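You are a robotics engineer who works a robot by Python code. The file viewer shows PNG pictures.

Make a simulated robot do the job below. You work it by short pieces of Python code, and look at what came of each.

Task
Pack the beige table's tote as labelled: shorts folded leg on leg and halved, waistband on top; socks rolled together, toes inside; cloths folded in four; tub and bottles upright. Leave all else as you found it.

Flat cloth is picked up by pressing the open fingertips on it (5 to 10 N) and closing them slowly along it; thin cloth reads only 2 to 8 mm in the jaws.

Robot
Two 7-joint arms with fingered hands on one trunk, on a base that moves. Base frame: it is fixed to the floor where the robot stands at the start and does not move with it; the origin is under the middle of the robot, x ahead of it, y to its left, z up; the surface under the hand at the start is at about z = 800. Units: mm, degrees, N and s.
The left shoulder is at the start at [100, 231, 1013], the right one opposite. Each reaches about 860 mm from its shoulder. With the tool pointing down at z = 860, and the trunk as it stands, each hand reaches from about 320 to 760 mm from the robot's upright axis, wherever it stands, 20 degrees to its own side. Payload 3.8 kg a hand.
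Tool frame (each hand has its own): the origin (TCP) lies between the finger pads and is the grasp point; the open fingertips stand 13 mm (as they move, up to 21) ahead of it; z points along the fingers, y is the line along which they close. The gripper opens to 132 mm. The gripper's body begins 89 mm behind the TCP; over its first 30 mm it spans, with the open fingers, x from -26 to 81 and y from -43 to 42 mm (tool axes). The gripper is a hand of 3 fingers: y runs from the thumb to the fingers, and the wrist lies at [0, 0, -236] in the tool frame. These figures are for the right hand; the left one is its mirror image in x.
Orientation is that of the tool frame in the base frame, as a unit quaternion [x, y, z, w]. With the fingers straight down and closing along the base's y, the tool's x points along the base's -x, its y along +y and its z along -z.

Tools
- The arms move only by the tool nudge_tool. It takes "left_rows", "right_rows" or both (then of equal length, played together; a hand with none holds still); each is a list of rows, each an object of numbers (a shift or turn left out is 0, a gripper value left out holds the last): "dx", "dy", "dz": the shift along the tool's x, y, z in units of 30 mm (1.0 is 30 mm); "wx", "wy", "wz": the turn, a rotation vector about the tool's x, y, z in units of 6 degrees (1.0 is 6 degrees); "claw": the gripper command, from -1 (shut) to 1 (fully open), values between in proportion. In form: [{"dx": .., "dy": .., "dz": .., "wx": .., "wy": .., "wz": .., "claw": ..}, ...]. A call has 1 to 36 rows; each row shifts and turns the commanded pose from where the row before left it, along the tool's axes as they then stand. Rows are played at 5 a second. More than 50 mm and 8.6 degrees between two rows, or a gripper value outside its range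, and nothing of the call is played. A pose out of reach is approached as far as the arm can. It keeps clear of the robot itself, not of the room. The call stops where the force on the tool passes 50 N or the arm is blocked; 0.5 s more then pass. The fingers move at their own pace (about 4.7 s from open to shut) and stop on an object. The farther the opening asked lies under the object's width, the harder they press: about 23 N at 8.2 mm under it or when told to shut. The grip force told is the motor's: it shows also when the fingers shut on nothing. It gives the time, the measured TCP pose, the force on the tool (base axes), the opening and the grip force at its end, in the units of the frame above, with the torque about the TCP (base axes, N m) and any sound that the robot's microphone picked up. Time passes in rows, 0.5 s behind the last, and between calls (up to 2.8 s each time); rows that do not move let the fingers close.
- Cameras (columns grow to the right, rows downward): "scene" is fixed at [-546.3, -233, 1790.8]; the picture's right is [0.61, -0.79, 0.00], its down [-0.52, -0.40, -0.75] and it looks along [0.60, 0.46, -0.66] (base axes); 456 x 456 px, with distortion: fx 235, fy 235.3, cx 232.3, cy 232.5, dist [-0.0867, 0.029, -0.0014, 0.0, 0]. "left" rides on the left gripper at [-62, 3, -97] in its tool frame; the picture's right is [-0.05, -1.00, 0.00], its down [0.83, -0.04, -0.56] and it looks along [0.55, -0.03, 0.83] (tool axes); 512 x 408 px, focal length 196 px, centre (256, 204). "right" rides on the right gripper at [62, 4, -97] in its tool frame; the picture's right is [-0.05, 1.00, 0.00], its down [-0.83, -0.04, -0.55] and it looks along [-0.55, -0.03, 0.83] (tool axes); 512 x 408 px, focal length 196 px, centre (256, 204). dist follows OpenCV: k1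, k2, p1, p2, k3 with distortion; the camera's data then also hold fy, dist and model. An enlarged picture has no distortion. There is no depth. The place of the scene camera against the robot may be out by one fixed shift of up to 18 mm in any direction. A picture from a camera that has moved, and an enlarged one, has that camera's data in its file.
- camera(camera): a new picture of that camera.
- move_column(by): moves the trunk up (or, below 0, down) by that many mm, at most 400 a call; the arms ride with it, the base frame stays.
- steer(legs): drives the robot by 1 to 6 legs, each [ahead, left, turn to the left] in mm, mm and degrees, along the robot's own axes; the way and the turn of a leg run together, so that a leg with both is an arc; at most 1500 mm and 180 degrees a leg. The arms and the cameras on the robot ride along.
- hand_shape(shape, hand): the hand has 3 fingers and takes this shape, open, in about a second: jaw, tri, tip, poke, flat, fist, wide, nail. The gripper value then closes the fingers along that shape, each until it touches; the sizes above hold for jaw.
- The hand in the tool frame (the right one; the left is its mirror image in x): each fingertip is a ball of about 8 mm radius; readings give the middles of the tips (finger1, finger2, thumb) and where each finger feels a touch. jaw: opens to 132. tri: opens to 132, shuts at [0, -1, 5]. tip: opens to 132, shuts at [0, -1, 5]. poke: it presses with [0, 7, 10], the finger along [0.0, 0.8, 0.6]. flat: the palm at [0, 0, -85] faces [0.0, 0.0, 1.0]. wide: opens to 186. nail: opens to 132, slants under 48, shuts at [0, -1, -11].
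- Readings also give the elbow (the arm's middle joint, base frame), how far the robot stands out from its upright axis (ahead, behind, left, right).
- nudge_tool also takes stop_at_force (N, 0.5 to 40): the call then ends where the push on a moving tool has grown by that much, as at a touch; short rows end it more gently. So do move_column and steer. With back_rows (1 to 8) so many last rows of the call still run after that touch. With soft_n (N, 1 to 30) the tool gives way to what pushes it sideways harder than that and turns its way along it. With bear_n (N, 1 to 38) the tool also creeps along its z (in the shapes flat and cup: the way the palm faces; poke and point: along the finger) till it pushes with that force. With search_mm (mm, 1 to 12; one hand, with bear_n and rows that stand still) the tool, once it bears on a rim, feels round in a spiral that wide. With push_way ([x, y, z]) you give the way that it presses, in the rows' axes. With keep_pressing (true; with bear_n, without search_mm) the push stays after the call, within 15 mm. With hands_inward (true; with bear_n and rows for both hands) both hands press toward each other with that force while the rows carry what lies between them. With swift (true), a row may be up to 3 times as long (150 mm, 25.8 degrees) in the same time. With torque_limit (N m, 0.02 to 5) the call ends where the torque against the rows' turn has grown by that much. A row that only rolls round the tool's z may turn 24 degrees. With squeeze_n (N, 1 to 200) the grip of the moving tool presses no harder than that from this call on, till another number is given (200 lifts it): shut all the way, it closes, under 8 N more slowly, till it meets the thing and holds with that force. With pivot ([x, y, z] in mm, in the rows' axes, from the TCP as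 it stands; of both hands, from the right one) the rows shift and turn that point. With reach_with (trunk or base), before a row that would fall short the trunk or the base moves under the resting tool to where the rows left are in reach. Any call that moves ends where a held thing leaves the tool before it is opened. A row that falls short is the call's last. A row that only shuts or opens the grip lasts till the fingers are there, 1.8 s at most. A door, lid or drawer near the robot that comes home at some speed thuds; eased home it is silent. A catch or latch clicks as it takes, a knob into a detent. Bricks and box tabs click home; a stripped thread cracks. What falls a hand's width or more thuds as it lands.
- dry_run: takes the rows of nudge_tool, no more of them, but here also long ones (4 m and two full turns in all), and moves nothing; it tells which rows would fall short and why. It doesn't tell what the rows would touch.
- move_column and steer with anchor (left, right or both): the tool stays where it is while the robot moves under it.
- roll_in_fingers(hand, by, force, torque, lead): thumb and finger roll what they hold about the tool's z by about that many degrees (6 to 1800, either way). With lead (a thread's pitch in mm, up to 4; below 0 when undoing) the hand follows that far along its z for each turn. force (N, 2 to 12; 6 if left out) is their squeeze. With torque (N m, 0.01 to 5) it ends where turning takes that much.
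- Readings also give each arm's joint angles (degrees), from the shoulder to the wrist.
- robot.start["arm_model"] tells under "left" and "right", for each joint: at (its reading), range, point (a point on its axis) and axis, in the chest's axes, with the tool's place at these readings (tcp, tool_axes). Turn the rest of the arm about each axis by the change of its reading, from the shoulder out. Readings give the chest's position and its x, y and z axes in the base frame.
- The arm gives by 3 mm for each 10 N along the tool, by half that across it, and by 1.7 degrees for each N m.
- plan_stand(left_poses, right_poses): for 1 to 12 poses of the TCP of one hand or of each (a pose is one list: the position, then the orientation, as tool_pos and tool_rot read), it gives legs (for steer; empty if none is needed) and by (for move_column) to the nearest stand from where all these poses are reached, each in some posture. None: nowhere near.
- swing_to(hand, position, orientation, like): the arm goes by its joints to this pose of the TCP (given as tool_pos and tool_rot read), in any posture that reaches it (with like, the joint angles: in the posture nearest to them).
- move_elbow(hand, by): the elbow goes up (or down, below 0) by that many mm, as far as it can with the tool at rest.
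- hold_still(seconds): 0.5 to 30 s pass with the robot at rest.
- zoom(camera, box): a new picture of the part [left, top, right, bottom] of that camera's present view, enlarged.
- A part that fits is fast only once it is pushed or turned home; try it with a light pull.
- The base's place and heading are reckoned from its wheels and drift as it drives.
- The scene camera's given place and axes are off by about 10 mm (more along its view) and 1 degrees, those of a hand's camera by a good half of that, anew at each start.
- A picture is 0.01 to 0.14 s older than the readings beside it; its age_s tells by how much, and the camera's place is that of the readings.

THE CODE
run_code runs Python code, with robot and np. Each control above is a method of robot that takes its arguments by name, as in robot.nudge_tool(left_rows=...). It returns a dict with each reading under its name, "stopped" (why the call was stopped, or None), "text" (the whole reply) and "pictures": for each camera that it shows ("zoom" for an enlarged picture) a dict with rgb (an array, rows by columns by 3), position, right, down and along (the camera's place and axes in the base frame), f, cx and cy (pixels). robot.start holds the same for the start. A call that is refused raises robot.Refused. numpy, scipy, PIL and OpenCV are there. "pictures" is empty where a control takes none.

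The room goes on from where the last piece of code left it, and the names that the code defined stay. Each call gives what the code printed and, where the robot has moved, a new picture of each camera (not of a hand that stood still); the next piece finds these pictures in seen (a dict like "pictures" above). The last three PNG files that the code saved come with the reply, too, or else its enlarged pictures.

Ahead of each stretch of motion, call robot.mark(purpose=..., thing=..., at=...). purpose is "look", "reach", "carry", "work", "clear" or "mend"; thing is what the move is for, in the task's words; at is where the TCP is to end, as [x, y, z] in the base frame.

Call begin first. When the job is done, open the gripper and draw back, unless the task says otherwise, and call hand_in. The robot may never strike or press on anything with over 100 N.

Request:
begin()

```text
The code runs in /workdir/runs/start0.
t: 0.0
left_tool_pos: [474.9, 185.0, 1014.5]
left_tool_rot: [0.0, 1.0, 0.001, 0.001]
left_ft_force: [0.0, 0.0, 0.0]
left_wrist_torque: [0.0, 0.0, 0.0]
left_gripper_width: 132.0
left_gripper_force: 0.1
left_shape: jaw
left_fingertips: [[-11.5, 73.9, 5.0], [12.2, 73.5, 5.0], [0.4, -75.9, 4.5]]
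left_joint angles: [154.2, 74.1, -88.8, 99.5, -58.3, 102.0, -30.4]
left_elbow: [307.9, 420.7, 1174.1]
right_tool_pos: [460.4, -237.0, 1002.0]
right_tool_rot: [0.003, 1.0, -0.001, 0.004]
right_ft_force: [0.0, 0.0, 0.0]
right_wrist_torque: [0.0, 0.0, 0.0]
right_gripper_width: 132.0
right_gripper_force: 0.0
right_shape: jaw
right_fingertips: [[12.5, 74.9, 4.5], [-11.1, 73.6, 4.9], [-0.2, -75.0, 3.3]]
right_joint angles: [153.8, 83.4, -89.9, 105.3, 120.2, -102.5, -33.9]
right_elbow: [276.9, -459.9, 1159.1]
trunk travel left (down, up): [-295.0, 186.0]
robot x, y, heading: [-1.0, 2.8, 0.2]
stands out: [560.0, 290.0, 490.0, 530.0]
chest position: [55.8, 0.1, 997.2]
chest axes: [[0.8405, 0.0, -0.5418], [0.0, 1.0, 0.0], [0.5418, 0.0, 0.8405]]
at 0 s; pictures: scene, right, left
```

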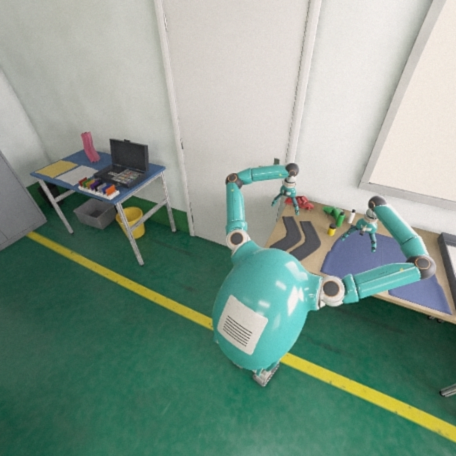

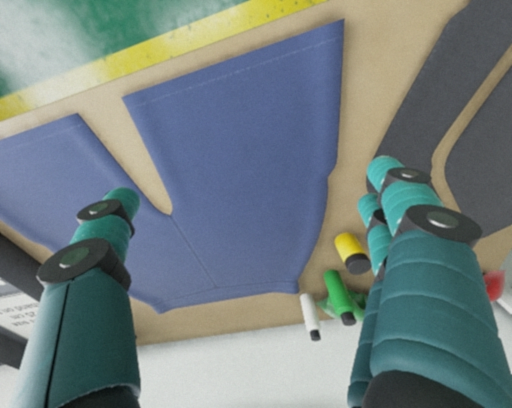

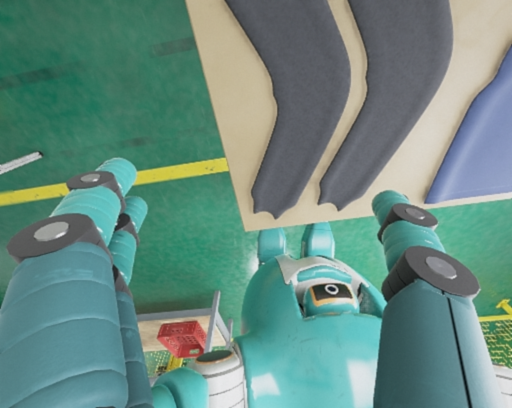

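```python
from PIL import Image
import cv2, os, json
print(robot.start.keys())
for k,v in robot.start['pictures'].items():
    print(k,{a:b for a,b in v.items() if a!='rgb'})
print(robot.start['arm_model'])
r=robot.zoom(camera='scene',box=[256,160,456,360])
z=r['pictures']['zoom']; print(z['rgb'].shape,{a:b for a,b in z.items() if a!='rgb'})
r=robot.zoom(camera='scene',box=[270,180,370,280])
r=robot.zoom(camera='right',box=[0,204,256,408])
```

```text
dict_keys(['stopped', 'text', 't', 'left_tool_pos', 'left_tool_rot', 'left_ft_force', 'left_wrist_torque', 'left_gripper_width', 'left_gripper_force', 'left_shape', 'left_fingertips', 'left_joint angles', 'left_elbow', 'right_tool_pos', 'right_tool_rot', 'right_ft_force', 'right_wrist_torque', 'right_gripper_width', 'right_gripper_force', 'right_shape', 'right_fingertips', 'right_joint angles', 'right_elbow', 'trunk travel left (down, up)', 'robot x, y, heading', 'stands out', 'chest position', 'chest axes', 'pictures', 'arm_model'])
scene {'position': array([-546.3, -233. , 1790.8]), 'right': array([ 0.607 , -0.7947,  0.    ]), 'down': array([-0.5248, -0.4008, -0.7509]), 'along': array([ 0.5968,  0.4558, -0.6604]), 'f': 235.0, 'cx': 232.3, 'cy': 232.5, 'fy': 235.3, 'dist': array([-0.0867,  0.029 , -0.0014,  0.    ,  0.    ]), 'model': 'radial', 'age_s': 0.093}
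right {'position': array([ 397.4, -232.3, 1099.6]), 'right': array([ 0.0585,  0.9983, -0.0012]), 'down': array([ 0.8275, -0.0478,  0.5594]), 'along': array([ 0.5584, -0.0337, -0.8289]), 'f': 195.9, 'cx': 256.0, 'cy': 204.0, 'age_s': 0.053}
left {'position': array([ 536.9,  188. , 1112. ]), 'right': array([ 0.0503, -0.9987, -0.0014]), 'down': array([-0.8309, -0.0426,  0.5547]), 'along': array([-0.554 , -0.0268, -0.8321]), 'f': 195.9, 'cx': 256.0, 'cy': 204.0, 'age_s': 0.028}
{'left': {'at': [154.17, 74.1, -88.82, 99.49, -58.34, 101.96, -30.35], 'range': [[-66.0, 170.0], [-23.0, 147.0], [-147.0, 147.0], [2.0, 144.0], [-164.0, 164.0], [-115.0, 115.0], [-172.0, 172.0]], 'point': [[20.0, 173.9, 0.0], [28.9, 231.5, 37.0], [51.9, 294.8, 106.4], [115.8, 420.6, 285.0], [153.3, 355.6, 350.7], [214.5, 184.6, 440.1], [244.3, 184.7, 393.9]], 'axis': [[0.0, -0.9553, -0.2955], [-0.9001, -0.1288, 0.4163], [-0.2379, -0.6552, -0.7171], [0.9074, 0.1134, -0.4046], [-0.3024, 0.8448, -0.4415], [0.7246, 0.5047, 0.4693], [-0.5432, -0.0009, 0.8396]], 'slides': [False, False, False, False, False, False, False], 'tcp': [342.8, 184.9, 241.6], 'tool_axes': [[-0.8396, 0.0007, -0.5432], [0.0001, 1.0, 0.0012], [0.5432, 0.0009, -0.8396]]}, 'right': {'at': [153.81, 83.36, -89.92, 105.26, 120.22, -102.5, -33.85], 'range': [[-66.0, 170.0], [-23.0, 147.0], [-147.0, 147.0], [2.0, 144.0], [-164.0, 164.0], [-115.0, 115.0], [-172.0, 172.0]], 'point': [[20.0, -173.9, 0.0], [29.0, -231.5, 37.0], [46.2, -305.6, 96.6], [98.4, -460.1, 255.5], [139.1, -400.1, 323.9], [208.2, -236.5, 421.0], [238.3, -236.6, 374.9]], 'axis': [[0.0, -0.9553, 0.2955], [0.8973, -0.1304, -0.4216], [0.1783, -0.7668, 0.6166], [-0.8979, 0.1296, 0.4207], [0.3414, 0.8083, 0.4796], [0.6921, -0.5615, 0.4535], [0.547, -0.002, -0.8371]], 'slides':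 [False, False, False, False, False, False, False], 'tcp': [337.5, -237.0, 223.1], 'tool_axes': [[-0.8371, 0.0054, -0.547], [0.0056, 1.0, 0.0013], [0.547, -0.002, -0.8371]]}}
(456, 456, 3) {'position': array([-546.3, -233. , 1790.8]), 'right': array([ 0.607 , -0.7947,  0.    ]), 'down': array([-0.5248, -0.4008, -0.7509]), 'along': array([ 0.5968,  0.4558, -0.6604]), 'f': 496.7, 'cx': -50.3, 'cy': 164.2, 'age_s': 0.093}
at 0 s; pictures: 002_zoom.png, 003_zoom.png, 004_zoom.png
```

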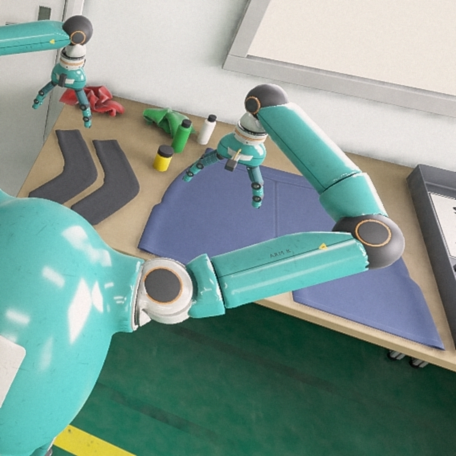

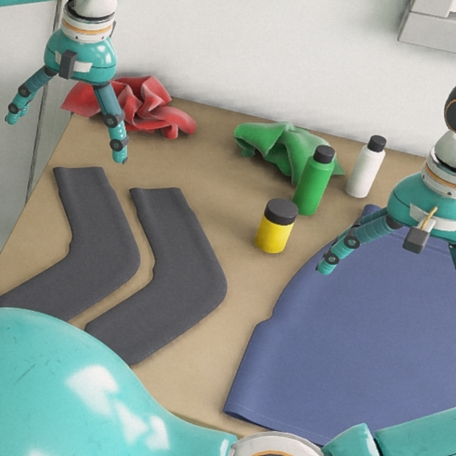

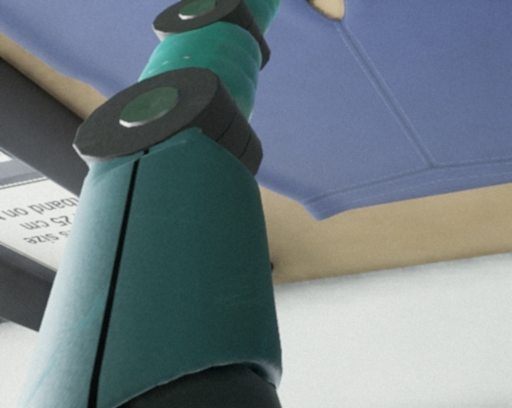

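```python
r=robot.zoom(camera='scene',box=[396,216,456,316])
r=robot.zoom(camera='right',box=[0,220,100,380])
r=robot.zoom(camera='scene',box=[280,185,350,255])
```

```text
at 0 s; pictures: 005_zoom.png, 006_zoom.png, 007_zoom.png
```

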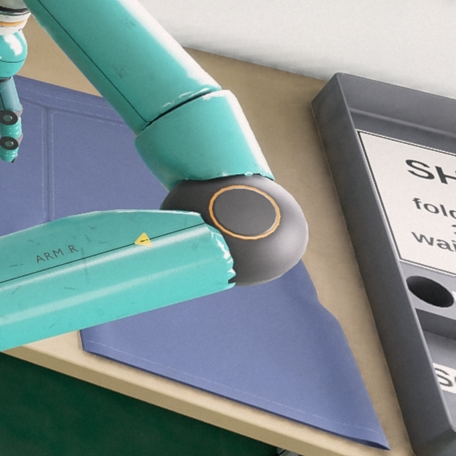

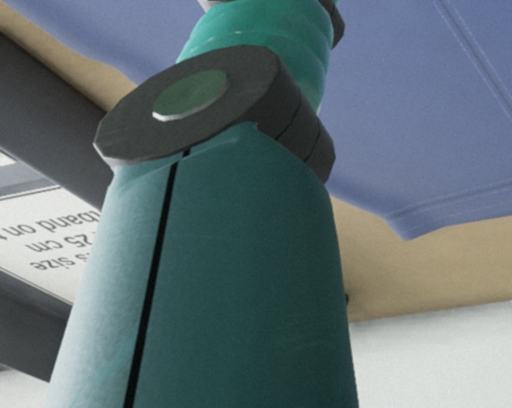

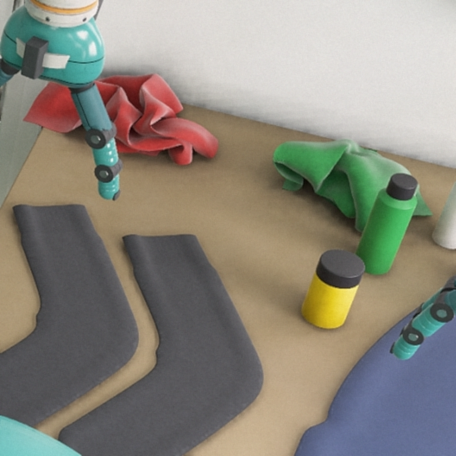

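```python
from scipy.spatial.transform import Rotation as R
from PIL import ImageDraw
def proj(p,P):
    P=np.asarray(P,float); d=P-p['position']
    z=d@p['along']; x=(d@p['right'])/z; y=(d@p['down'])/z
    if 'dist' in p and p['dist'] is not None:
        k1,k2,p1,p2,k3=p['dist']; r2=x*x+y*y
        s=1+k1*r2+k2*r2**2+k3*r2**3
        x,y=x*s+2*p1*x*y+p2*(r2+2*x*x), y*s+p1*(r2+2*y*y)+2*p2*x*y
    u=p['f']*x+p['cx']; v=p.get('fy',p['f'])*y+p['cy']
    u=np.where(z>0,u,-1e4)
    return np.stack([u,v],-1)
def ray(p,u,v):
    x=(u-p['cx'])/p['f']; y=(v-p['cy'])/p.get('fy',p['f'])
    if 'dist' in p and p['dist'] is not None:
        x,y=cv2.undistortPoints(np.array([[[x,y]]],float),np.eye(3),np.array(p['dist'],float))[0,0]
    d=p['along']+x*p['right']+y*p['down']; return d/np.linalg.norm(d)
def hit(p,u,v,z=800):
    d=ray(p,u,v); return p['position']+d*(z-p['position'][2])/d[2]
def tri(obs):
    A=np.zeros((3,3));b=np.zeros(3)
    for p,u,v in obs:
        d=ray(p,u,v);M=np.eye(3)-np.outer(d,d);A+=M;b+=M@p['position']
    X=np.linalg.solve(A,b)
    return X,[float(np.linalg.norm(np.cross(X-p['position'],ray(p,u,v)))) for p,u,v in obs]
def ortho(p,xr,yr,z=800,s=1.0,grid=50,name=None):
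    # picture: up=+x, left=+y
    xs=np.arange(xr[1],xr[0],-1/s); ys=np.arange(yr[1],yr[0],-1/s)
    X,Y=np.meshgrid(xs,ys,indexing='ij')
    uv=proj(p,np.stack([X,Y,np.full_like(X,z)],-1)).astype(np.float32)
    im=cv2.remap(np.ascontiguousarray(p['rgb']),uv[...,0]-0.5,uv[...,1]-0.5,cv2.INTER_CUBIC)
    if name: 
        savegrid(im,xr,yr,s,grid,name)
    return im
def savegrid(im,xr,yr,s,grid,name,pts=()):
    I=Image.fromarray(im).convert('RGB'); D=ImageDraw.Draw(I,'RGBA')
    if grid:
        for x in range(int(np.ceil(xr[0]/grid))*grid,int(xr[1])+1,grid):
            v=(xr[1]-x)*s; D.line([(0,v),(I.width,v)],fill=(255,255,255,60)); D.text((2,v-10),str(x),fill=(255,255,0))
        for y in range(int(np.ceil(yr[0]/grid))*grid,int(yr[1])+1,grid):
            u=(yr[1]-y)*s; D.line([(u,0),(u,I.height)],fill=(255,255,255,60)); D.text((u+2,2),str(y),fill=(255,255,0))
    for q in pts:
        u=(yr[1]-q[1])*s; v=(xr[1]-q[0])*s; D.ellipse([u-3,v-3,u+3,v+3],outline=(255,0,0))
    I.save(name)
S0=robot.start['pictures']
z1=robot.zoom(camera='scene',box=[256,160,456,360])['pictures']['zoom']
ortho(z1,(150,1000),(-1000,400),s=0.9,name='o1.png')
ortho(S0['right'],(150,1000),(-1000,400),s=0.9,name='o2.png')
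ortho(S0['left'],(150,1000),(-1000,400),s=0.9,name='o3.png')
```

```text
at 0 s; pictures: o1.png, o2.png, o3.png
```

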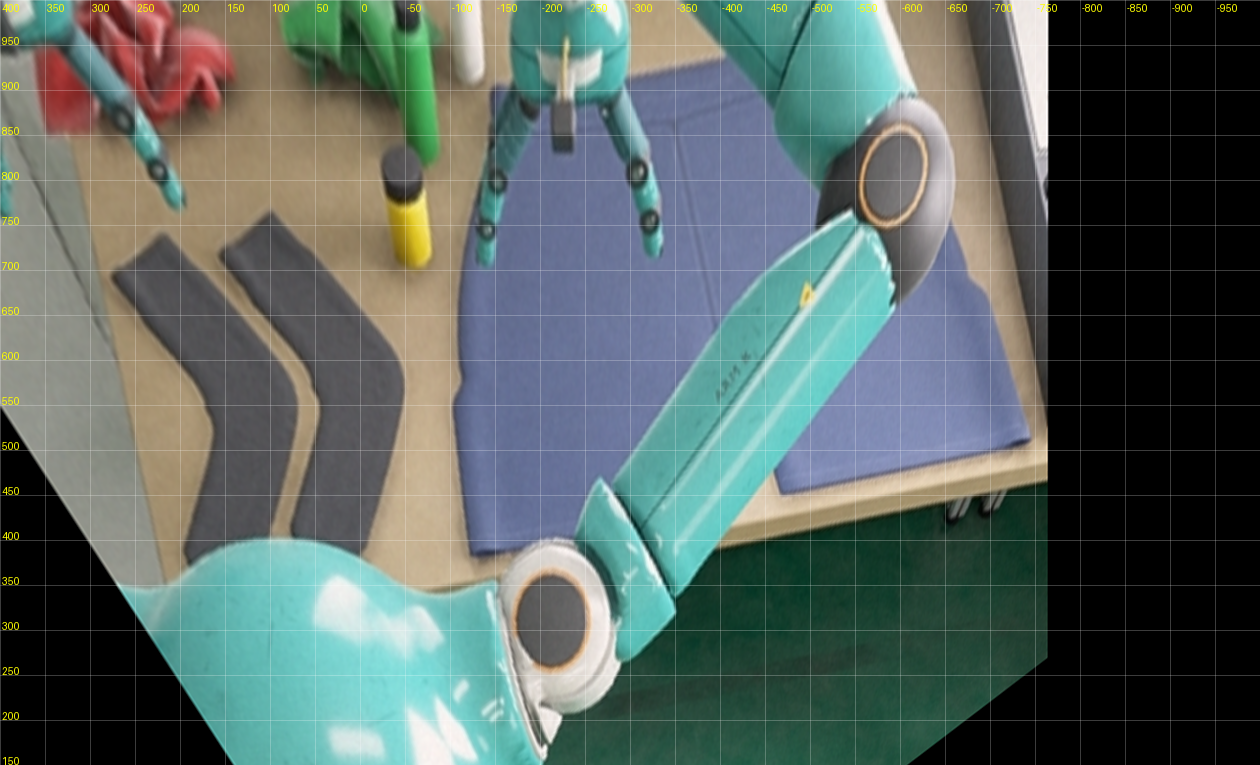

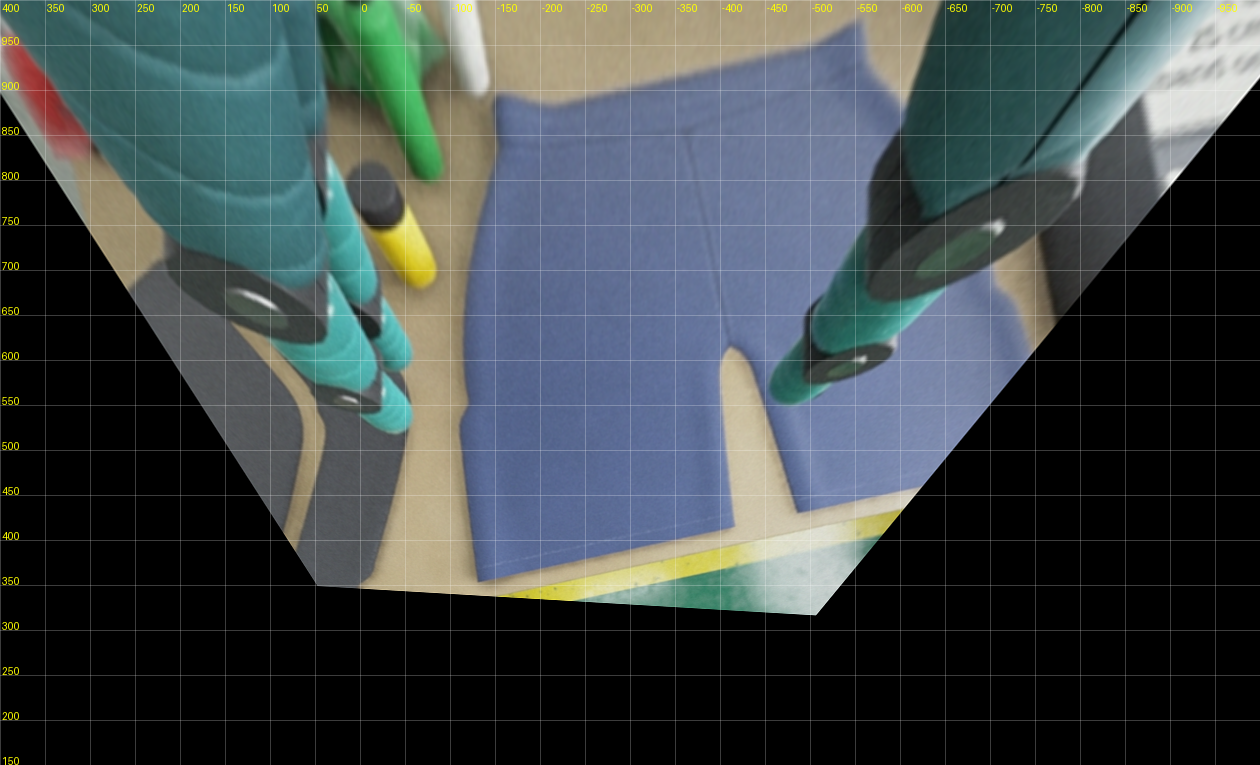

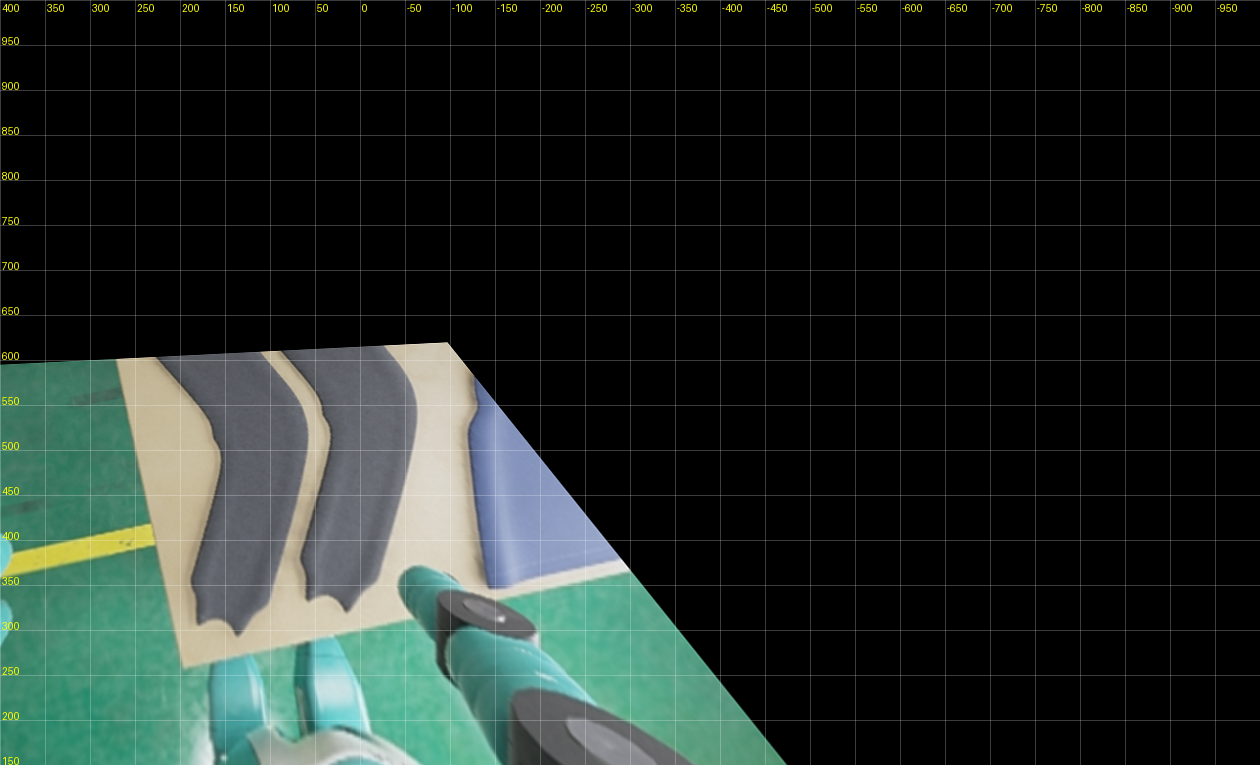

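```python
r=robot.zoom(camera='scene',box=[216,216,456,456])
r=robot.zoom(camera='left',box=[200,130,400,330])
r=robot.zoom(camera='scene',box=[376,280,456,420])
```

```text
at 0 s; pictures: 009_zoom.png, 010_zoom.png, 011_zoom.png
```

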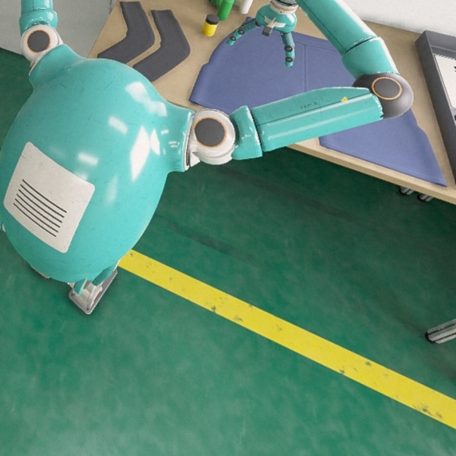

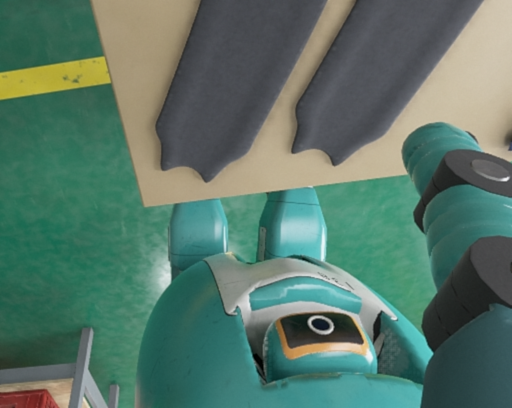

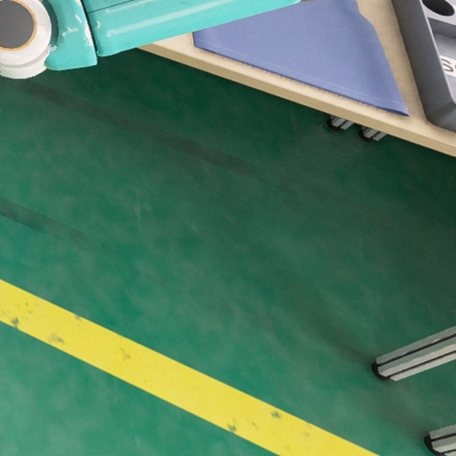

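```python
zz=r['pictures']['zoom']
for u,v in [(378,370),(430,442),(333,122),(366,135)]:
    print(hit(zz,u,v,0).round())
# table edge
L=S0['left'];Rr=S0['right']
e=[hit(L,245,231),hit(L,512,194),hit(Rr,0,122),hit(Rr,330,0),hit(L,184,0)]
print(np.round(e))
print(np.degrees(np.arctan2(e[1][0]-e[0][0],e[0][1]-e[1][1])),np.degrees(np.arctan2(e[2][0]-e[3][0],e[3][1]-e[2][1])),np.degrees(np.arctan2(e[4][1]-e[0][1],e[4][0]-e[0][0])))
# far edge
print(hit(Rr,140,345),hit(Rr,300,322))
# table height by triangulating shorts corner (near-left hem)
print(tri([(L,425,203),(Rr,345,19)]))
print(robot.plan_stand.__doc__)
```

```text
[  620. -1113.     0.]
[  538. -1199.     0.]
[1221. -996.    0.]
[ 1230. -1068.    -0.]
[[ 260.  198.  800.]
 [ 376. -293.  800.]
 [ 436. -604.  800.]
 [ 338. -149.  800.]
 [ 602.  273.  800.]]
13.285100924126661 12.134653225383225 12.445765804116904
[1185.44534288 -696.4130543   800.        ] [1048.67251787 -133.85865197  800.        ]
(array([ 354.78581446, -132.83373733,  809.98833234]), [0.7348738431103999, 0.7348738431104512])
None
at 0 s; pictures: none, as the robot has not moved
```

```python
TH=np.radians(12.3)
RT=R.from_euler('z',TH).as_matrix()
def T2B(p): return RT@np.asarray(p,float)
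def B2T(p): return RT.T@np.asarray(p,float)
AM=robot.start['arm_model']
def fk(hand,q,full=False):
    m=AM[hand]; Rm=np.eye(3); t=np.zeros(3); pts=[];axs=[]
    for i in range(7):
        a=Rm@np.array(m['axis'][i]); p=Rm@np.array(m['point'][i])+t
        a=a/np.linalg.norm(a)
        pts.append(p);axs.append(a)
        Ri=R.from_rotvec(a*np.radians(q[i]-m['at'][i])).as_matrix()
        Rm=Ri@Rm; t=Ri@(t-p)+p
    P=Rm@np.array(m['tcp'])+t; A=Rm@np.array(m['tool_axes']).T
    return (P,A,np.array(pts),np.array(axs)) if full else (P,A)
st=robot.start
C=np.array(st['chest axes']).T; c0=np.array(st['chest position'])
for h in ['left','right']:
    P,A,pts,axs=fk(h,st[h+'_joint angles'],True)
    print(C@P+c0, (C@A).round(2)); print((pts@C.T+c0).round())
    print(np.linalg.norm(pts[3]-pts[1]),np.linalg.norm(pts[5]-pts[3]),np.linalg.norm(P-pts[5]))
def Rtool(yaw=0,tilt=0,tdir=0):
    # in table frame. yaw: turn about vertical from the standard down pose; tilt: fingers lean toward direction tdir (deg, table frame)
    R0=np.array([[-1,0,0],[0,1,0],[0,0,-1.]])
    Rz=R.from_euler('z',yaw,degrees=True).as_matrix()
    d=np.array([np.cos(np.radians(tdir)),np.sin(np.radians(tdir)),0]); ax=np.cross([0,0,-1],d)
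    return R.from_rotvec(ax*np.radians(tilt)).as_matrix()@Rz@R0
def pose(p,Rt): return list(T2B(p))+list(R.from_matrix(RT@Rt).as_quat())
for u in [700,760,820,900]:
    o=robot.plan_stand(right_poses=[pose([u,-230,805],Rtool())]); print(u,o['text'] if 'text' in o else o)
print(o)
```

```text
[ 474.54148503  184.94050212 1014.80532811] [[-1.  0.  0.]
 [ 0.  1.  0.]
 [-0.  0. -1.]]
[[  73.  174.  986.]
 [ 100.  232. 1013.]
 [ 157.  295. 1059.]
 [ 307.  421. 1174.]
 [ 375.  356. 1209.]
 [ 474.  185. 1251.]
 [ 474.  185. 1196.]]
323.75055319943374 299.1549781487472 236.3540352895887
[ 460.26725446 -237.06423458 1001.82327362] [[-1.    0.    0.01]
 [ 0.    1.   -0.  ]
 [-0.01 -0.   -1.  ]]
[[  73. -174.  986.]
 [ 100. -231. 1013.]
 [ 147. -306. 1053.]
 [ 277. -460. 1159.]
 [ 348. -400. 1194.]
 [ 459. -237. 1238.]
 [ 459. -237. 1183.]]
323.7538736228265 299.07064342820416 236.39617170927187
700 legs: [[75.0, -75.0, 0.0], [0.0, 0.0, 30.0]]
by: 0.0
760 legs: [[150.0, -150.0, 0.0], [0.0, 0.0, 30.0]]
by: 0.0
820 legs: [[150.0, -150.0, 0.0], [0.0, 0.0, 60.0]]
by: 0.0
900 legs: [[525.0, 450.0, 0.0]]
by: 0.0
{'stopped': None, 'text': 'legs: [[525.0, 450.0, 0.0]]\nby: 0.0', 'legs': [[525.0, 450.0, 0.0]], 'by': 0.0, 'pictures': {}}
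at 0 s; pictures: scene
```

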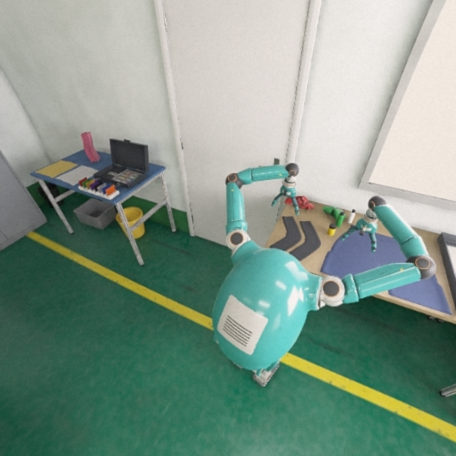

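```python
Z={}
Z['waist']=robot.zoom(camera='right',box=[270,220,395,350])['pictures']['zoom']
Z['hem']=robot.zoom(camera='right',box=[270,0,395,100])['pictures']['zoom']
Z['hemL']=robot.zoom(camera='left',box=[387,120,512,220])['pictures']['zoom']
```

```text
at 0 s; pictures: 017_zoom.png, 018_zoom.png, 019_zoom.png
```

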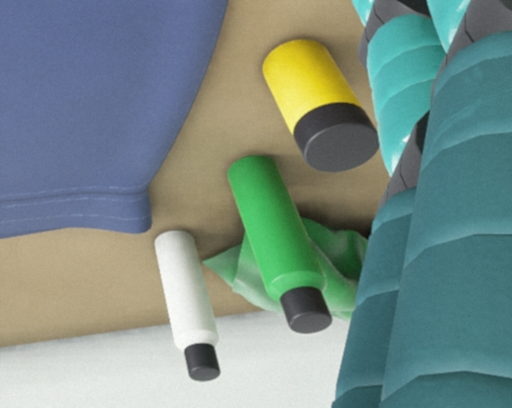

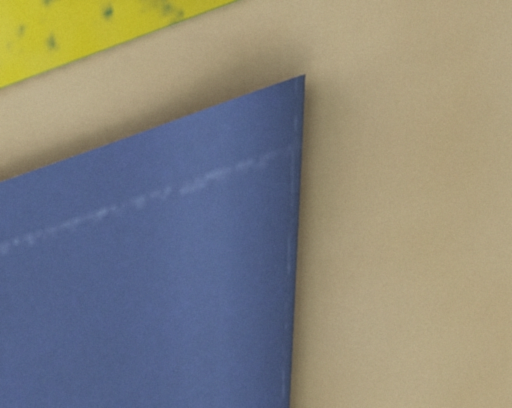

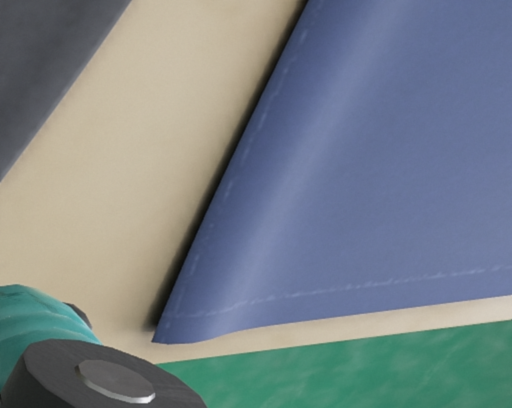

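```python
np.set_printoptions(suppress=True,precision=1,linewidth=160)
def H(p,u,v,z=800): return B2T(hit(p,u,v,z))
X,e=tri([(Z['hem'],305,75),(Z['hemL'],152,342)]);print('hem corner',B2T(X),e)
w=Z['waist']
print('waist corner',H(w,150,230,810),H(w,150,188,810))
def cyl(p,bl,br,top):
    a=H(p,*bl);b=H(p,*br);c=(a+b)/2;d=np.linalg.norm(a-b)
    o=B2T(p['position']);rr=B2T(ray(p,*top))
    t=((c-o)[:2]@rr[:2])/(rr[:2]@rr[:2]);print('c',c,'d',round(d,1),'top',o+t*rr)
cyl(w,(155,244),(195,240),(204,373))
cyl(w,(228,176),(277,169),(311,323))
cyl(w,(263,71),(330,58),(342,150))
def orthoT(p,xr,yr,z=800,s=1.0,grid=50,name=None,pts=()):
    q=dict(p)
    for k in ['position','right','down','along']: q[k]=B2T(p[k])
    im=ortho(q,xr,yr,z,s)
    if name: savegrid(im,xr,yr,s,grid,name,pts)
    return im
orthoT(S0['right'],(250,1050),(-950,0),z=805,s=1.1,name='o1.png')
z2=robot.zoom(camera='scene',box=[266,180,456,330])['pictures']['zoom']
orthoT(z2,(250,1050),(-950,200),z=805,s=1.0,name='o2.png');
```

```text
hem corner [ 316.8 -204.9  809. ] [1.6353398919631974, 1.6353398919631952]
waist corner [ 823.6 -333.5  810. ] [ 767.5 -325.   810. ]
c [ 864.1 -316.3  800. ] d 34.3 top [ 864.1 -316.4  900.3]
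c [ 784.1 -245.8  800. ] d 37.3 top [ 783.8 -244.1  910.5]
c [ 673.7 -210.1  800. ] d 43.6 top [ 673.6 -209.8  869.4]
at 0 s; pictures: o1.png, o2.png
```

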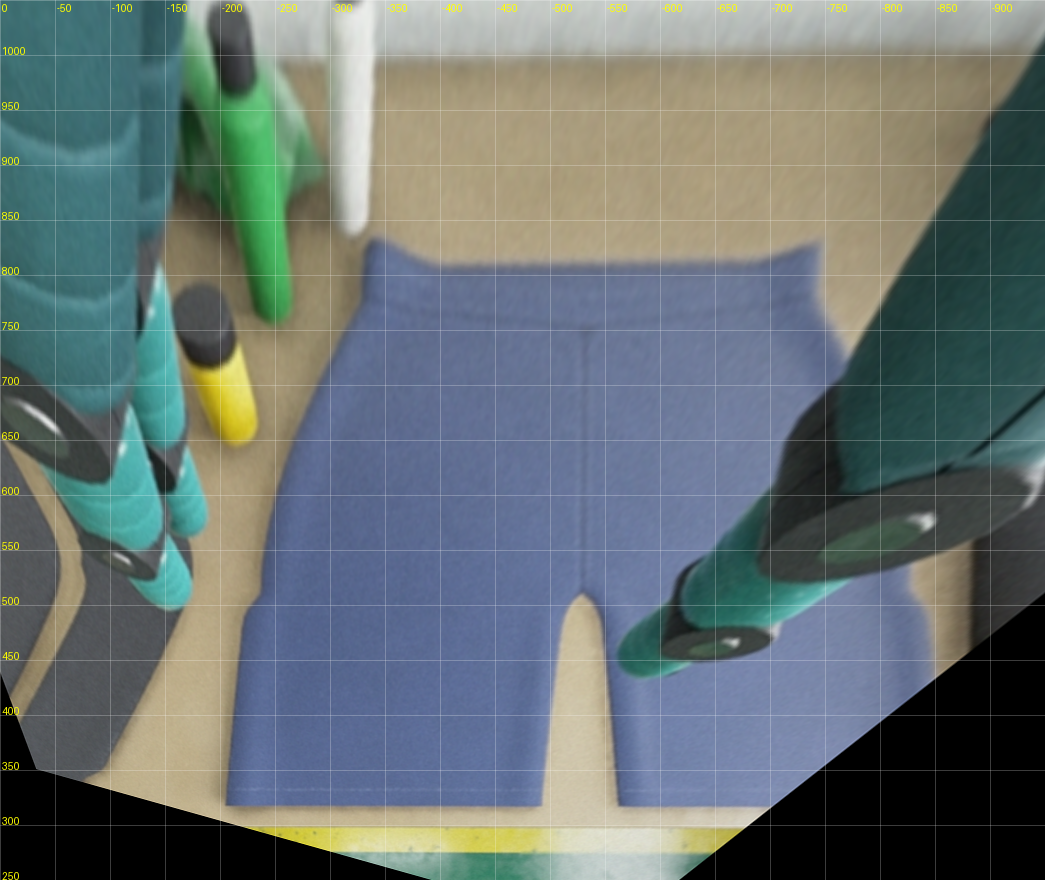

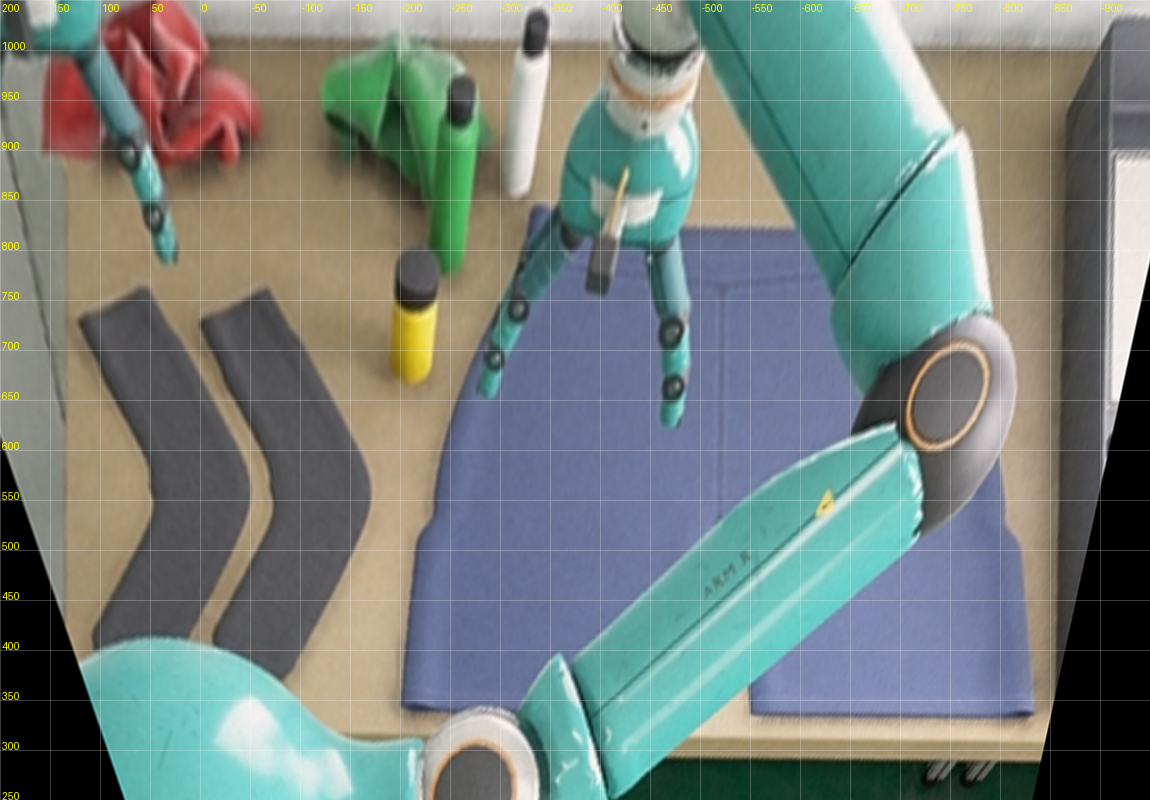

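```python
from scipy.optimize import least_squares
from scipy.spatial.transform import Slerp
last=dict(robot.start)
def upd(r):
    global last
    for k,v in r.items():
        if k!='pictures': last[k]=v
    return r
def cur(h):
    return B2T(last[h+'_tool_pos']), RT.T@R.from_quat(last[h+'_tool_rot']).as_matrix()
def stand():
    x,y,a=last['robot x, y, heading']; p=B2T([x,y,0]); return np.array([p[0],p[1],a-np.degrees(TH)])
def Rz(a): return R.from_euler('z',a,degrees=True).as_matrix()
def toRobot(s,P,A):
    M=Rz(s[2]).T; return M@(np.asarray(P,float)-np.array([s[0],s[1],0])),M@A
def fromRobot(s,P,A):
    M=Rz(s[2]); return M@P+np.array([s[0],s[1],0]),M@A
def rows_between(P,A,poses):
    rows=[]
    for q in poses:
        P2,A2=np.asarray(q[0],float),q[1]
        d=A.T@(P2-P)/30; w=R.from_matrix(A.T@A2).as_rotvec(degrees=True)/6
        row=dict(dx=d[0],dy=d[1],dz=d[2],wx=w[0],wy=w[1],wz=w[2])
        if len(q)>2 and q[2] is not None: row['claw']=float(np.clip(q[2]/66-1,-1,1))
        rows.append({k:float(v) for k,v in row.items()}); P,A=P2,A2
    return rows
def dry(s=None,left=None,right=None):
    kw={}
    for h,ps in (('left',left),('right',right)):
        if ps is None: continue
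        if s is not None: ps=[fromRobot(stand(),*toRobot(s,q[0],q[1])) for q in ps]
        kw[h+'_rows']=rows_between(*cur(h),[q[:2] for q in ps])
    return robot.dry_run(**kw)['text']
C0=np.array(st['chest axes']).T; c00=np.array(st['chest position'])
def ik(h,s,P,A,q0=None,dz=0):
    Pr,Ar=toRobot(s,P,A); Pc=C0.T@(Pr-c00-np.array([0,0,dz])); Ac=C0.T@Ar
    q0=np.array(last[h+'_joint angles'] if q0 is None else q0,float)
    rg=np.array(AM[h]['range'])
    def f(q):
        p,a=fk(h,q); return np.r_[p-Pc,4*R.from_matrix(a@Ac.T).as_rotvec(degrees=True),0.01*(q-q0)]
    o=least_squares(f,np.clip(q0,rg[:,0]+1.1,rg[:,1]-1.1),bounds=(rg[:,0]+1,rg[:,1]-1),max_nfev=60)
    return o.x,np.linalg.norm(o.fun[:6])
print(stand())
for s in [(90,60,-55),(100,0,-50),(100,-50,-45),(80,-100,-35),(60,-150,-25)]:
    print(s)
    for yl in (0,-179):
        ql=ik('left',s,[780,-345,812],Rtool(yl)); print('  L',yl,ql[0],round(ql[1],1))
    qr=ik('right',s,[350,-220,812],Rtool(0)); print('  R',qr[0],round(qr[1],1),toRobot(s,[350,-220,812],np.eye(3))[0])
    print(dry(s,left=[([780,-345,1000],Rtool(-90)),([780,-345,812],Rtool(-179))],right=[([350,-220,1000],Rtool(0)),([350,-220,812],Rtool(0))]))
```

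```text
[ -0.4   2.9 -12.1]
(90, 60, -55)
  L 0 [123.8  41.4 -93.2  11.  -73.   91.1 -38.6] 7.6
  L -179 [ 121.9   65.1  -86.6   68.6  -90.    79.9 -171. ] 82.3
  R [138.9  36.8 -87.8 111.4 105.1 -77.1 -43.2] 0.0 [378.5  52.4 812. ]
left hand would fall short: row 1, 2 (row 1: the arm is stretched; short by 58.0 mm and 7.0 degrees; no clear posture reaches the last pose from here; it does with the base 100.0 mm ahead and 0.0 to the left; it does with the tool turned by [3.0, -15.0, 0.0] degrees about the base axes; with reach_with the robot looks for a place from which the rows are in reach)
left fingertips at the last pose, as now bent (base frame): [[780.0, 287.0, 807.0], [794.0, 306.0, 807.0], [663.0, 379.0, 808.0]]
right fingertips at the last pose, as now bent (base frame): [[309.0, 89.0, 807.0], [323.0, 109.0, 807.0], [438.0, 14.0, 808.0]]
(100, 0, -50)
  L 0 [127.5  52.3 -99.7  39.6 -67.9  86.4 -27.2] 0.0
  L -179 [ 121.6   65.4  -84.4   74.8  -89.9   82.3 -171. ] 73.3
  R [140.8  35.6 -87.  119.4 105.1 -75.3 -28.8] 0.0 [329.2  50.1 812. ]
left hand would fall short: row 1, 2 (row 1: the arm is stretched; short by 24.0 mm and 4.0 degrees; another posture of the arm reaches the last pose; with reach_with the robot looks for a place from which the rows are in reach)
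left fingertips at the last pose, as now bent (base frame): [[750.0, 248.0, 807.0], [765.0, 267.0, 807.0], [641.0, 351.0, 808.0]]
right fingertips at the last pose, as now bent (base frame): [[263.0, 92.0, 807.0], [278.0, 110.0, 807.0], [385.0, 6.0, 808.0]]
(100, -50, -45)
  L 0 [128.9  54.2 -99.7  48.7 -68.4  84.8 -25.3] 0.0
  L -179 [ 122.4   64.7  -84.8   78.9  -89.9   82.5 -171. ] 73.0
  R [142.7  32.7 -86.4 122.5 105.4 -73.7 -17.7] 0.0 [297.   56.6 812. ]
left hand would fall short: row 1, 2 (row 1: the arm is stretched; short by 8.0 mm and 1.0 degrees; another posture of the arm reaches the last pose; with reach_with the robot looks for a place from which the rows are in reach)
left fingertips at the last pose, as now bent (base frame): [[733.0, 217.0, 807.0], [749.0, 234.0, 807.0], [633.0, 329.0, 808.0]]
right fingertips at the last pose, as now bent (base frame): [[234.0, 104.0, 807.0], [251.0, 121.0, 807.0], [349.0, 7.0, 808.0]]
(80, -100, -35)
  L 0 [128.6  39.2 -98.3  31.  -68.   88.1 -37. ] 0.0
  L -179 [ 127.5   56.8  -91.4   77.9  -90.    77.1 -171. ] 91.1
  R [143.9  32.3 -87.  123.4 105.9 -72.6  -6.5] 0.0 [290.   56.6 812. ]
left hand would fall short: row 1, 2 (row 1: the arm is stretched; short by 32.0 mm and 7.0 degrees; another posture of the arm reaches the last pose; with reach_with the robot looks for a place from which the rows are in reach)
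left fingertips at the last pose, as now bent (base frame): [[746.0, 139.0, 807.0], [766.0, 153.0, 807.0], [668.0, 266.0, 808.0]]
right fingertips at the last pose, as now bent (base frame): [[236.0, 114.0, 807.0], [255.0, 128.0, 807.0], [332.0, -1.0, 808.0]]
(60, -150, -25)
  L 0 [128.   23.5 -91.5  10.9 -74.   90.  -50. ] 13.5
  L -179 [ 132.3   48.7  -98.4   76.6  -90.    70.3 -171. ] 111.7
  R [144.7  32.1 -87.9 122.6 106.4 -71.7   2.7] 0.0 [292.4  59.1 812. ]
left hand would fall short: row 1, 2 (row 1: the arm is stretched; short by 61.0 mm and 14.0 degrees; no clear posture reaches the last pose from here; it does with the base 100.0 mm ahead and 0.0 to the left; it does with the tool turned by [13.0, -27.0, 0.0] degrees about the base axes; with reach_with the robot looks for a place from which the rows are in reach)
left fingertips at the last pose, as now bent (base frame): [[755.0, 61.0, 807.0], [777.0, 71.0, 807.0], [700.0, 200.0, 808.0]]
right fingertips at the last pose, as now bent (base frame): [[248.0, 125.0, 807.0], [270.0, 135.0, 807.0], [323.0, -5.0, 808.0]]
at 0 s; pictures: scene
```

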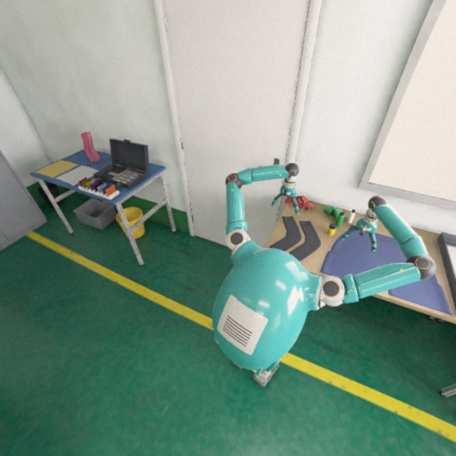

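```python
import time
def ps(left=None,right=None):
    kw={}
    if left: kw['left_poses']=[pose(*q) for q in left]
    if right: kw['right_poses']=[pose(*q) for q in right]
    o=robot.plan_stand(**kw)
    if o.get('legs') is None: return None
    s=stand().copy()
    for a,l,t in o['legs']:
        s[:2]+=Rz(s[2])[:2,:2]@[a,l]; s[2]+=t
    return s.round(),o['by']
t0=time.time()
for u in [780,840,880,920,960]:
    for v in [-450,-600]:
        print(u,v,'L',ps(left=[([u,v,812],Rtool())]),'R',ps(right=[([u,v,812],Rtool())]),round(time.time()-t0))
for u in [720,760,800,840]:
    print(u,'both',ps(left=[([u,-400,812],Rtool())],right=[([u,-700,812],Rtool())]),round(time.time()-t0))
```

```text
780 -450 L (array([ 141., -411.,  -27.]), 0.0) R (array([ 115., -175.,   18.]), 0.0) 1
780 -600 L (array([ 141., -411.,  -42.]), 0.0) R (array([ 188., -191.,   18.]), 100.0) 2
840 -450 L (array([ 141., -411.,  -42.]), 0.0) R (array([ 188., -191.,   18.]), 100.0) 3
840 -600 L (array([ 183., -573.,  -42.]), 100.0) R (array([ 214., -427.,   18.]), 100.0) 4
880 -450 L (array([ 183., -573.,  -42.]), 100.0) R (array([ 188., -191.,   18.]), 100.0) 5
880 -600 L (array([ 183., -573.,  -42.]), 100.0) R (array([ 214., -427.,   18.]), 100.0) 6
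920 -450 L (array([ 183., -573.,  -42.]), 100.0) R (array([ 141., -411.,   48.]), 100.0) 6
920 -600 L (array([ 183., -573.,  -42.]), 100.0) R (array([ 214., -427.,   18.]), 100.0) 7
960 -450 L (array([ 183., -573.,  -42.]), 100.0) R None 8
960 -600 L (array([ 183., -573.,  -42.]), 100.0) R (array([ 151., -720.,   78.]), 100.0) 9
720 both (array([ 214., -427.,    3.]), 100.0) 10
760 both (array([ 241., -662.,    3.]), 100.0) 10
800 both (array([ 241., -662.,    3.]), 100.0) 11
840 both (array([ 241., -662.,    3.]), 100.0) 11
at 0 s; pictures: scene
```

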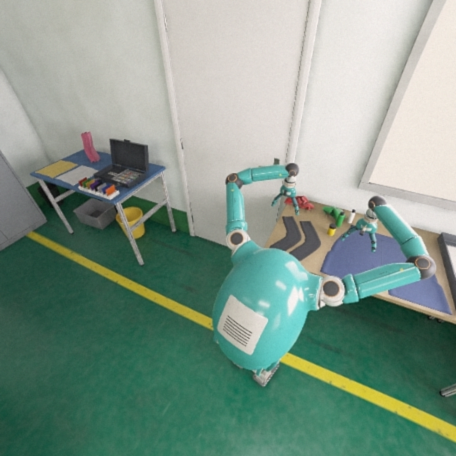

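```python
def leg_to(s1,s0=None):
    s0=stand() if s0 is None else np.asarray(s0,float)
    d=Rz(s0[2])[:2,:2].T@(np.array(s1[:2],float)-s0[:2]); th=np.radians(s1[2]-s0[2])
    if abs(th)<1e-4: return [float(d[0]),float(d[1]),0.]
    V=np.array([[np.sin(th),-(1-np.cos(th))],[1-np.cos(th),np.sin(th)]])/th
    w=np.linalg.solve(V,d); return [float(w[0]),float(w[1]),float(np.degrees(th))]
def mark(p,thing,at): robot.mark(purpose=p,thing=thing,at=[float(x) for x in T2B(at)])
def ypr(A):
    z=A[:,2]; tilt=np.degrees(np.arccos(np.clip(-z[2],-1,1))); y=A[:,1]
    return np.array([np.degrees(np.arctan2(-y[0],y[1])),tilt,np.degrees(np.arctan2(z[1],z[0]))])
def rep(r=None,hands=('left','right')):
    if r is not None: print('t',r.get('t'),'stopped:',r.get('stopped'), [l for l in r['text'].split('\n') if 'sound' in l or 'heard' in l or 'short' in l])
    for h in hands:
        P,A=cur(h); print(' ',h,P,'yaw/tilt/dir',ypr(A),'w',last[h+'_gripper_width'],'g',last[h+'_gripper_force'],'F',np.array(last[h+'_ft_force']),'q',np.array(last[h+'_joint angles']).round())
    print('  stand',stand())
def drive(s1,**kw):
    r=upd(robot.steer(legs=[leg_to(s1)],**kw)); return r
mark('reach','shorts',[350,-225,812])
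r=drive([115,-50,-45]); print(r['text']); rep(r)
```

```text
t: 5.9
left_tool_pos: [582.9, 8.2, 1014.6]
left_tool_rot: [0.17, 0.985, 0.001, 0.001]
left_ft_force: [0.2, 0.1, 0.0]
left_wrist_torque: [-0.01, 0.02, 0.01]
left_gripper_width: 132.0
left_gripper_force: 0.0
left_shape: jaw
left_fingertips: [[-11.5, 73.9, 5.0], [12.2, 73.5, 5.0], [0.4, -75.9, 4.5]]
left_joint angles: [154.2, 74.1, -88.8, 99.5, -58.3, 102.0, -30.4]
left_elbow: [504.0, 286.1, 1174.0]
right_tool_pos: [428.2, -384.5, 1001.7]
right_tool_rot: [0.173, 0.985, -0.001, 0.003]
right_ft_force: [0.1, -0.2, 0.0]
right_wrist_torque: [0.03, 0.02, 0.0]
right_gripper_width: 132.0
right_gripper_force: 0.1
right_shape: jaw
right_fingertips: [[12.5, 74.9, 4.5], [-11.1, 73.6, 4.9], [-0.2, -75.0, 3.3]]
right_joint angles: [153.8, 83.4, -89.9, 105.3, 120.2, -102.5, -33.8]
right_elbow: [181.0, -532.9, 1159.0]
trunk travel left (down, up): [-295.0, 186.0]
robot x, y, heading: [73.8, -4.4, -19.7]
stands out: [560.0, 290.0, 490.0, 530.0]
chest position: [126.4, -25.8, 996.9]
chest axes: [[0.792, -0.2814, -0.5418], [0.3348, 0.9423, 0.0], [0.5105, -0.1814, 0.8405]]
stops so far: 1
stopped in leg 1: the robot was blocked (the scanner: something stands in the base's way); the commanded pose is now the measured one
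t 5.9 stopped: stopped in leg 1: the robot was blocked (the scanner: something stands in the base's way); the commanded pose is now the measured one []
  left [ 571.3 -116.2 1014.6] yaw/tilt/dir [-31.9   0.2  22.9] w 132.0 g 0.0 F [0.2 0.1 0. ] q [154.  74. -89. 100. -58. 102. -30.]
  right [ 336.5 -466.9 1001.7] yaw/tilt/dir [-32.2   0.4 -40.7] w 132.0 g 0.1 F [ 0.1 -0.2  0. ] q [ 154.   83.  -90.  105.  120. -102.  -34.]
  stand [ 71.2 -20.  -32. ]
at 6 s; pictures: scene, right, left
```

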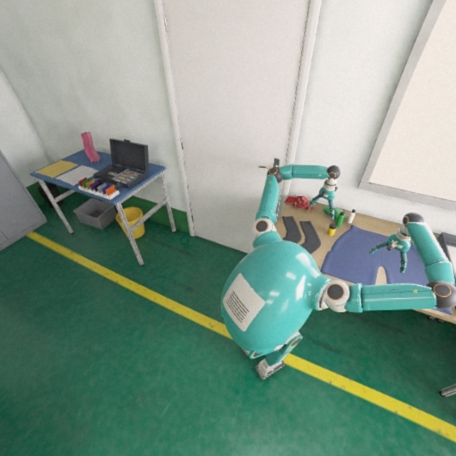

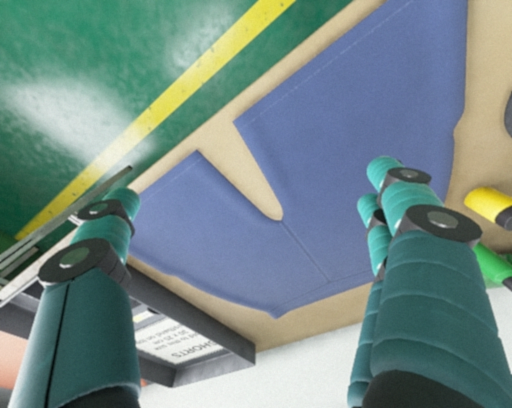

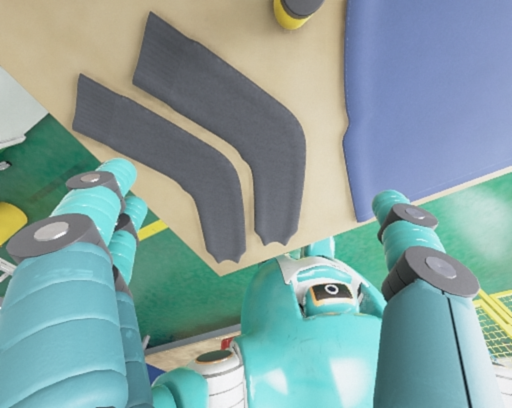

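```python
P1=dict(seen)
a=robot.zoom(camera='right',box=[110,270,270,400])['pictures']['zoom']
Image.fromarray(a['rgb'][::-1,::-1]).resize((1024,816),Image.LANCZOS).save('a.png')
b=robot.zoom(camera='scene',box=[200,190,380,390])['pictures']['zoom']
Image.fromarray(b['rgb']).resize((912,912),Image.LANCZOS).save('b.png')
c=robot.zoom(camera='left',box=[190,190,420,380])['pictures']['zoom']
Image.fromarray(c['rgb']).resize((1024,816),Image.LANCZOS).save('c.png')
for s in [(100,-105,-42),(110,-130,-40),(90,-90,-45),(71,-20,-50)]:
    print(s,toRobot(s,[350,-220,812],np.eye(3))[0])
    print(dry(s,left=[([775,-350,900],Rtool(-25)),([775,-350,812],Rtool(-25))],right=[([350,-220,900],Rtool(0)),([350,-220,812],Rtool(0))]).split('\n')[0])
```

```text
(100, -105, -42) [262.7  81.8 812. ]
every row is in reach
(110, -130, -40) [241.7  85.3 812. ]
every row is in reach
(90, -90, -45) [275.8  91.9 812. ]
every row is in reach
(71, -20, -50) [332.5  85.2 812. ]
every row is in reach
at 6 s; pictures: scene, a.png, b.png, c.png
```

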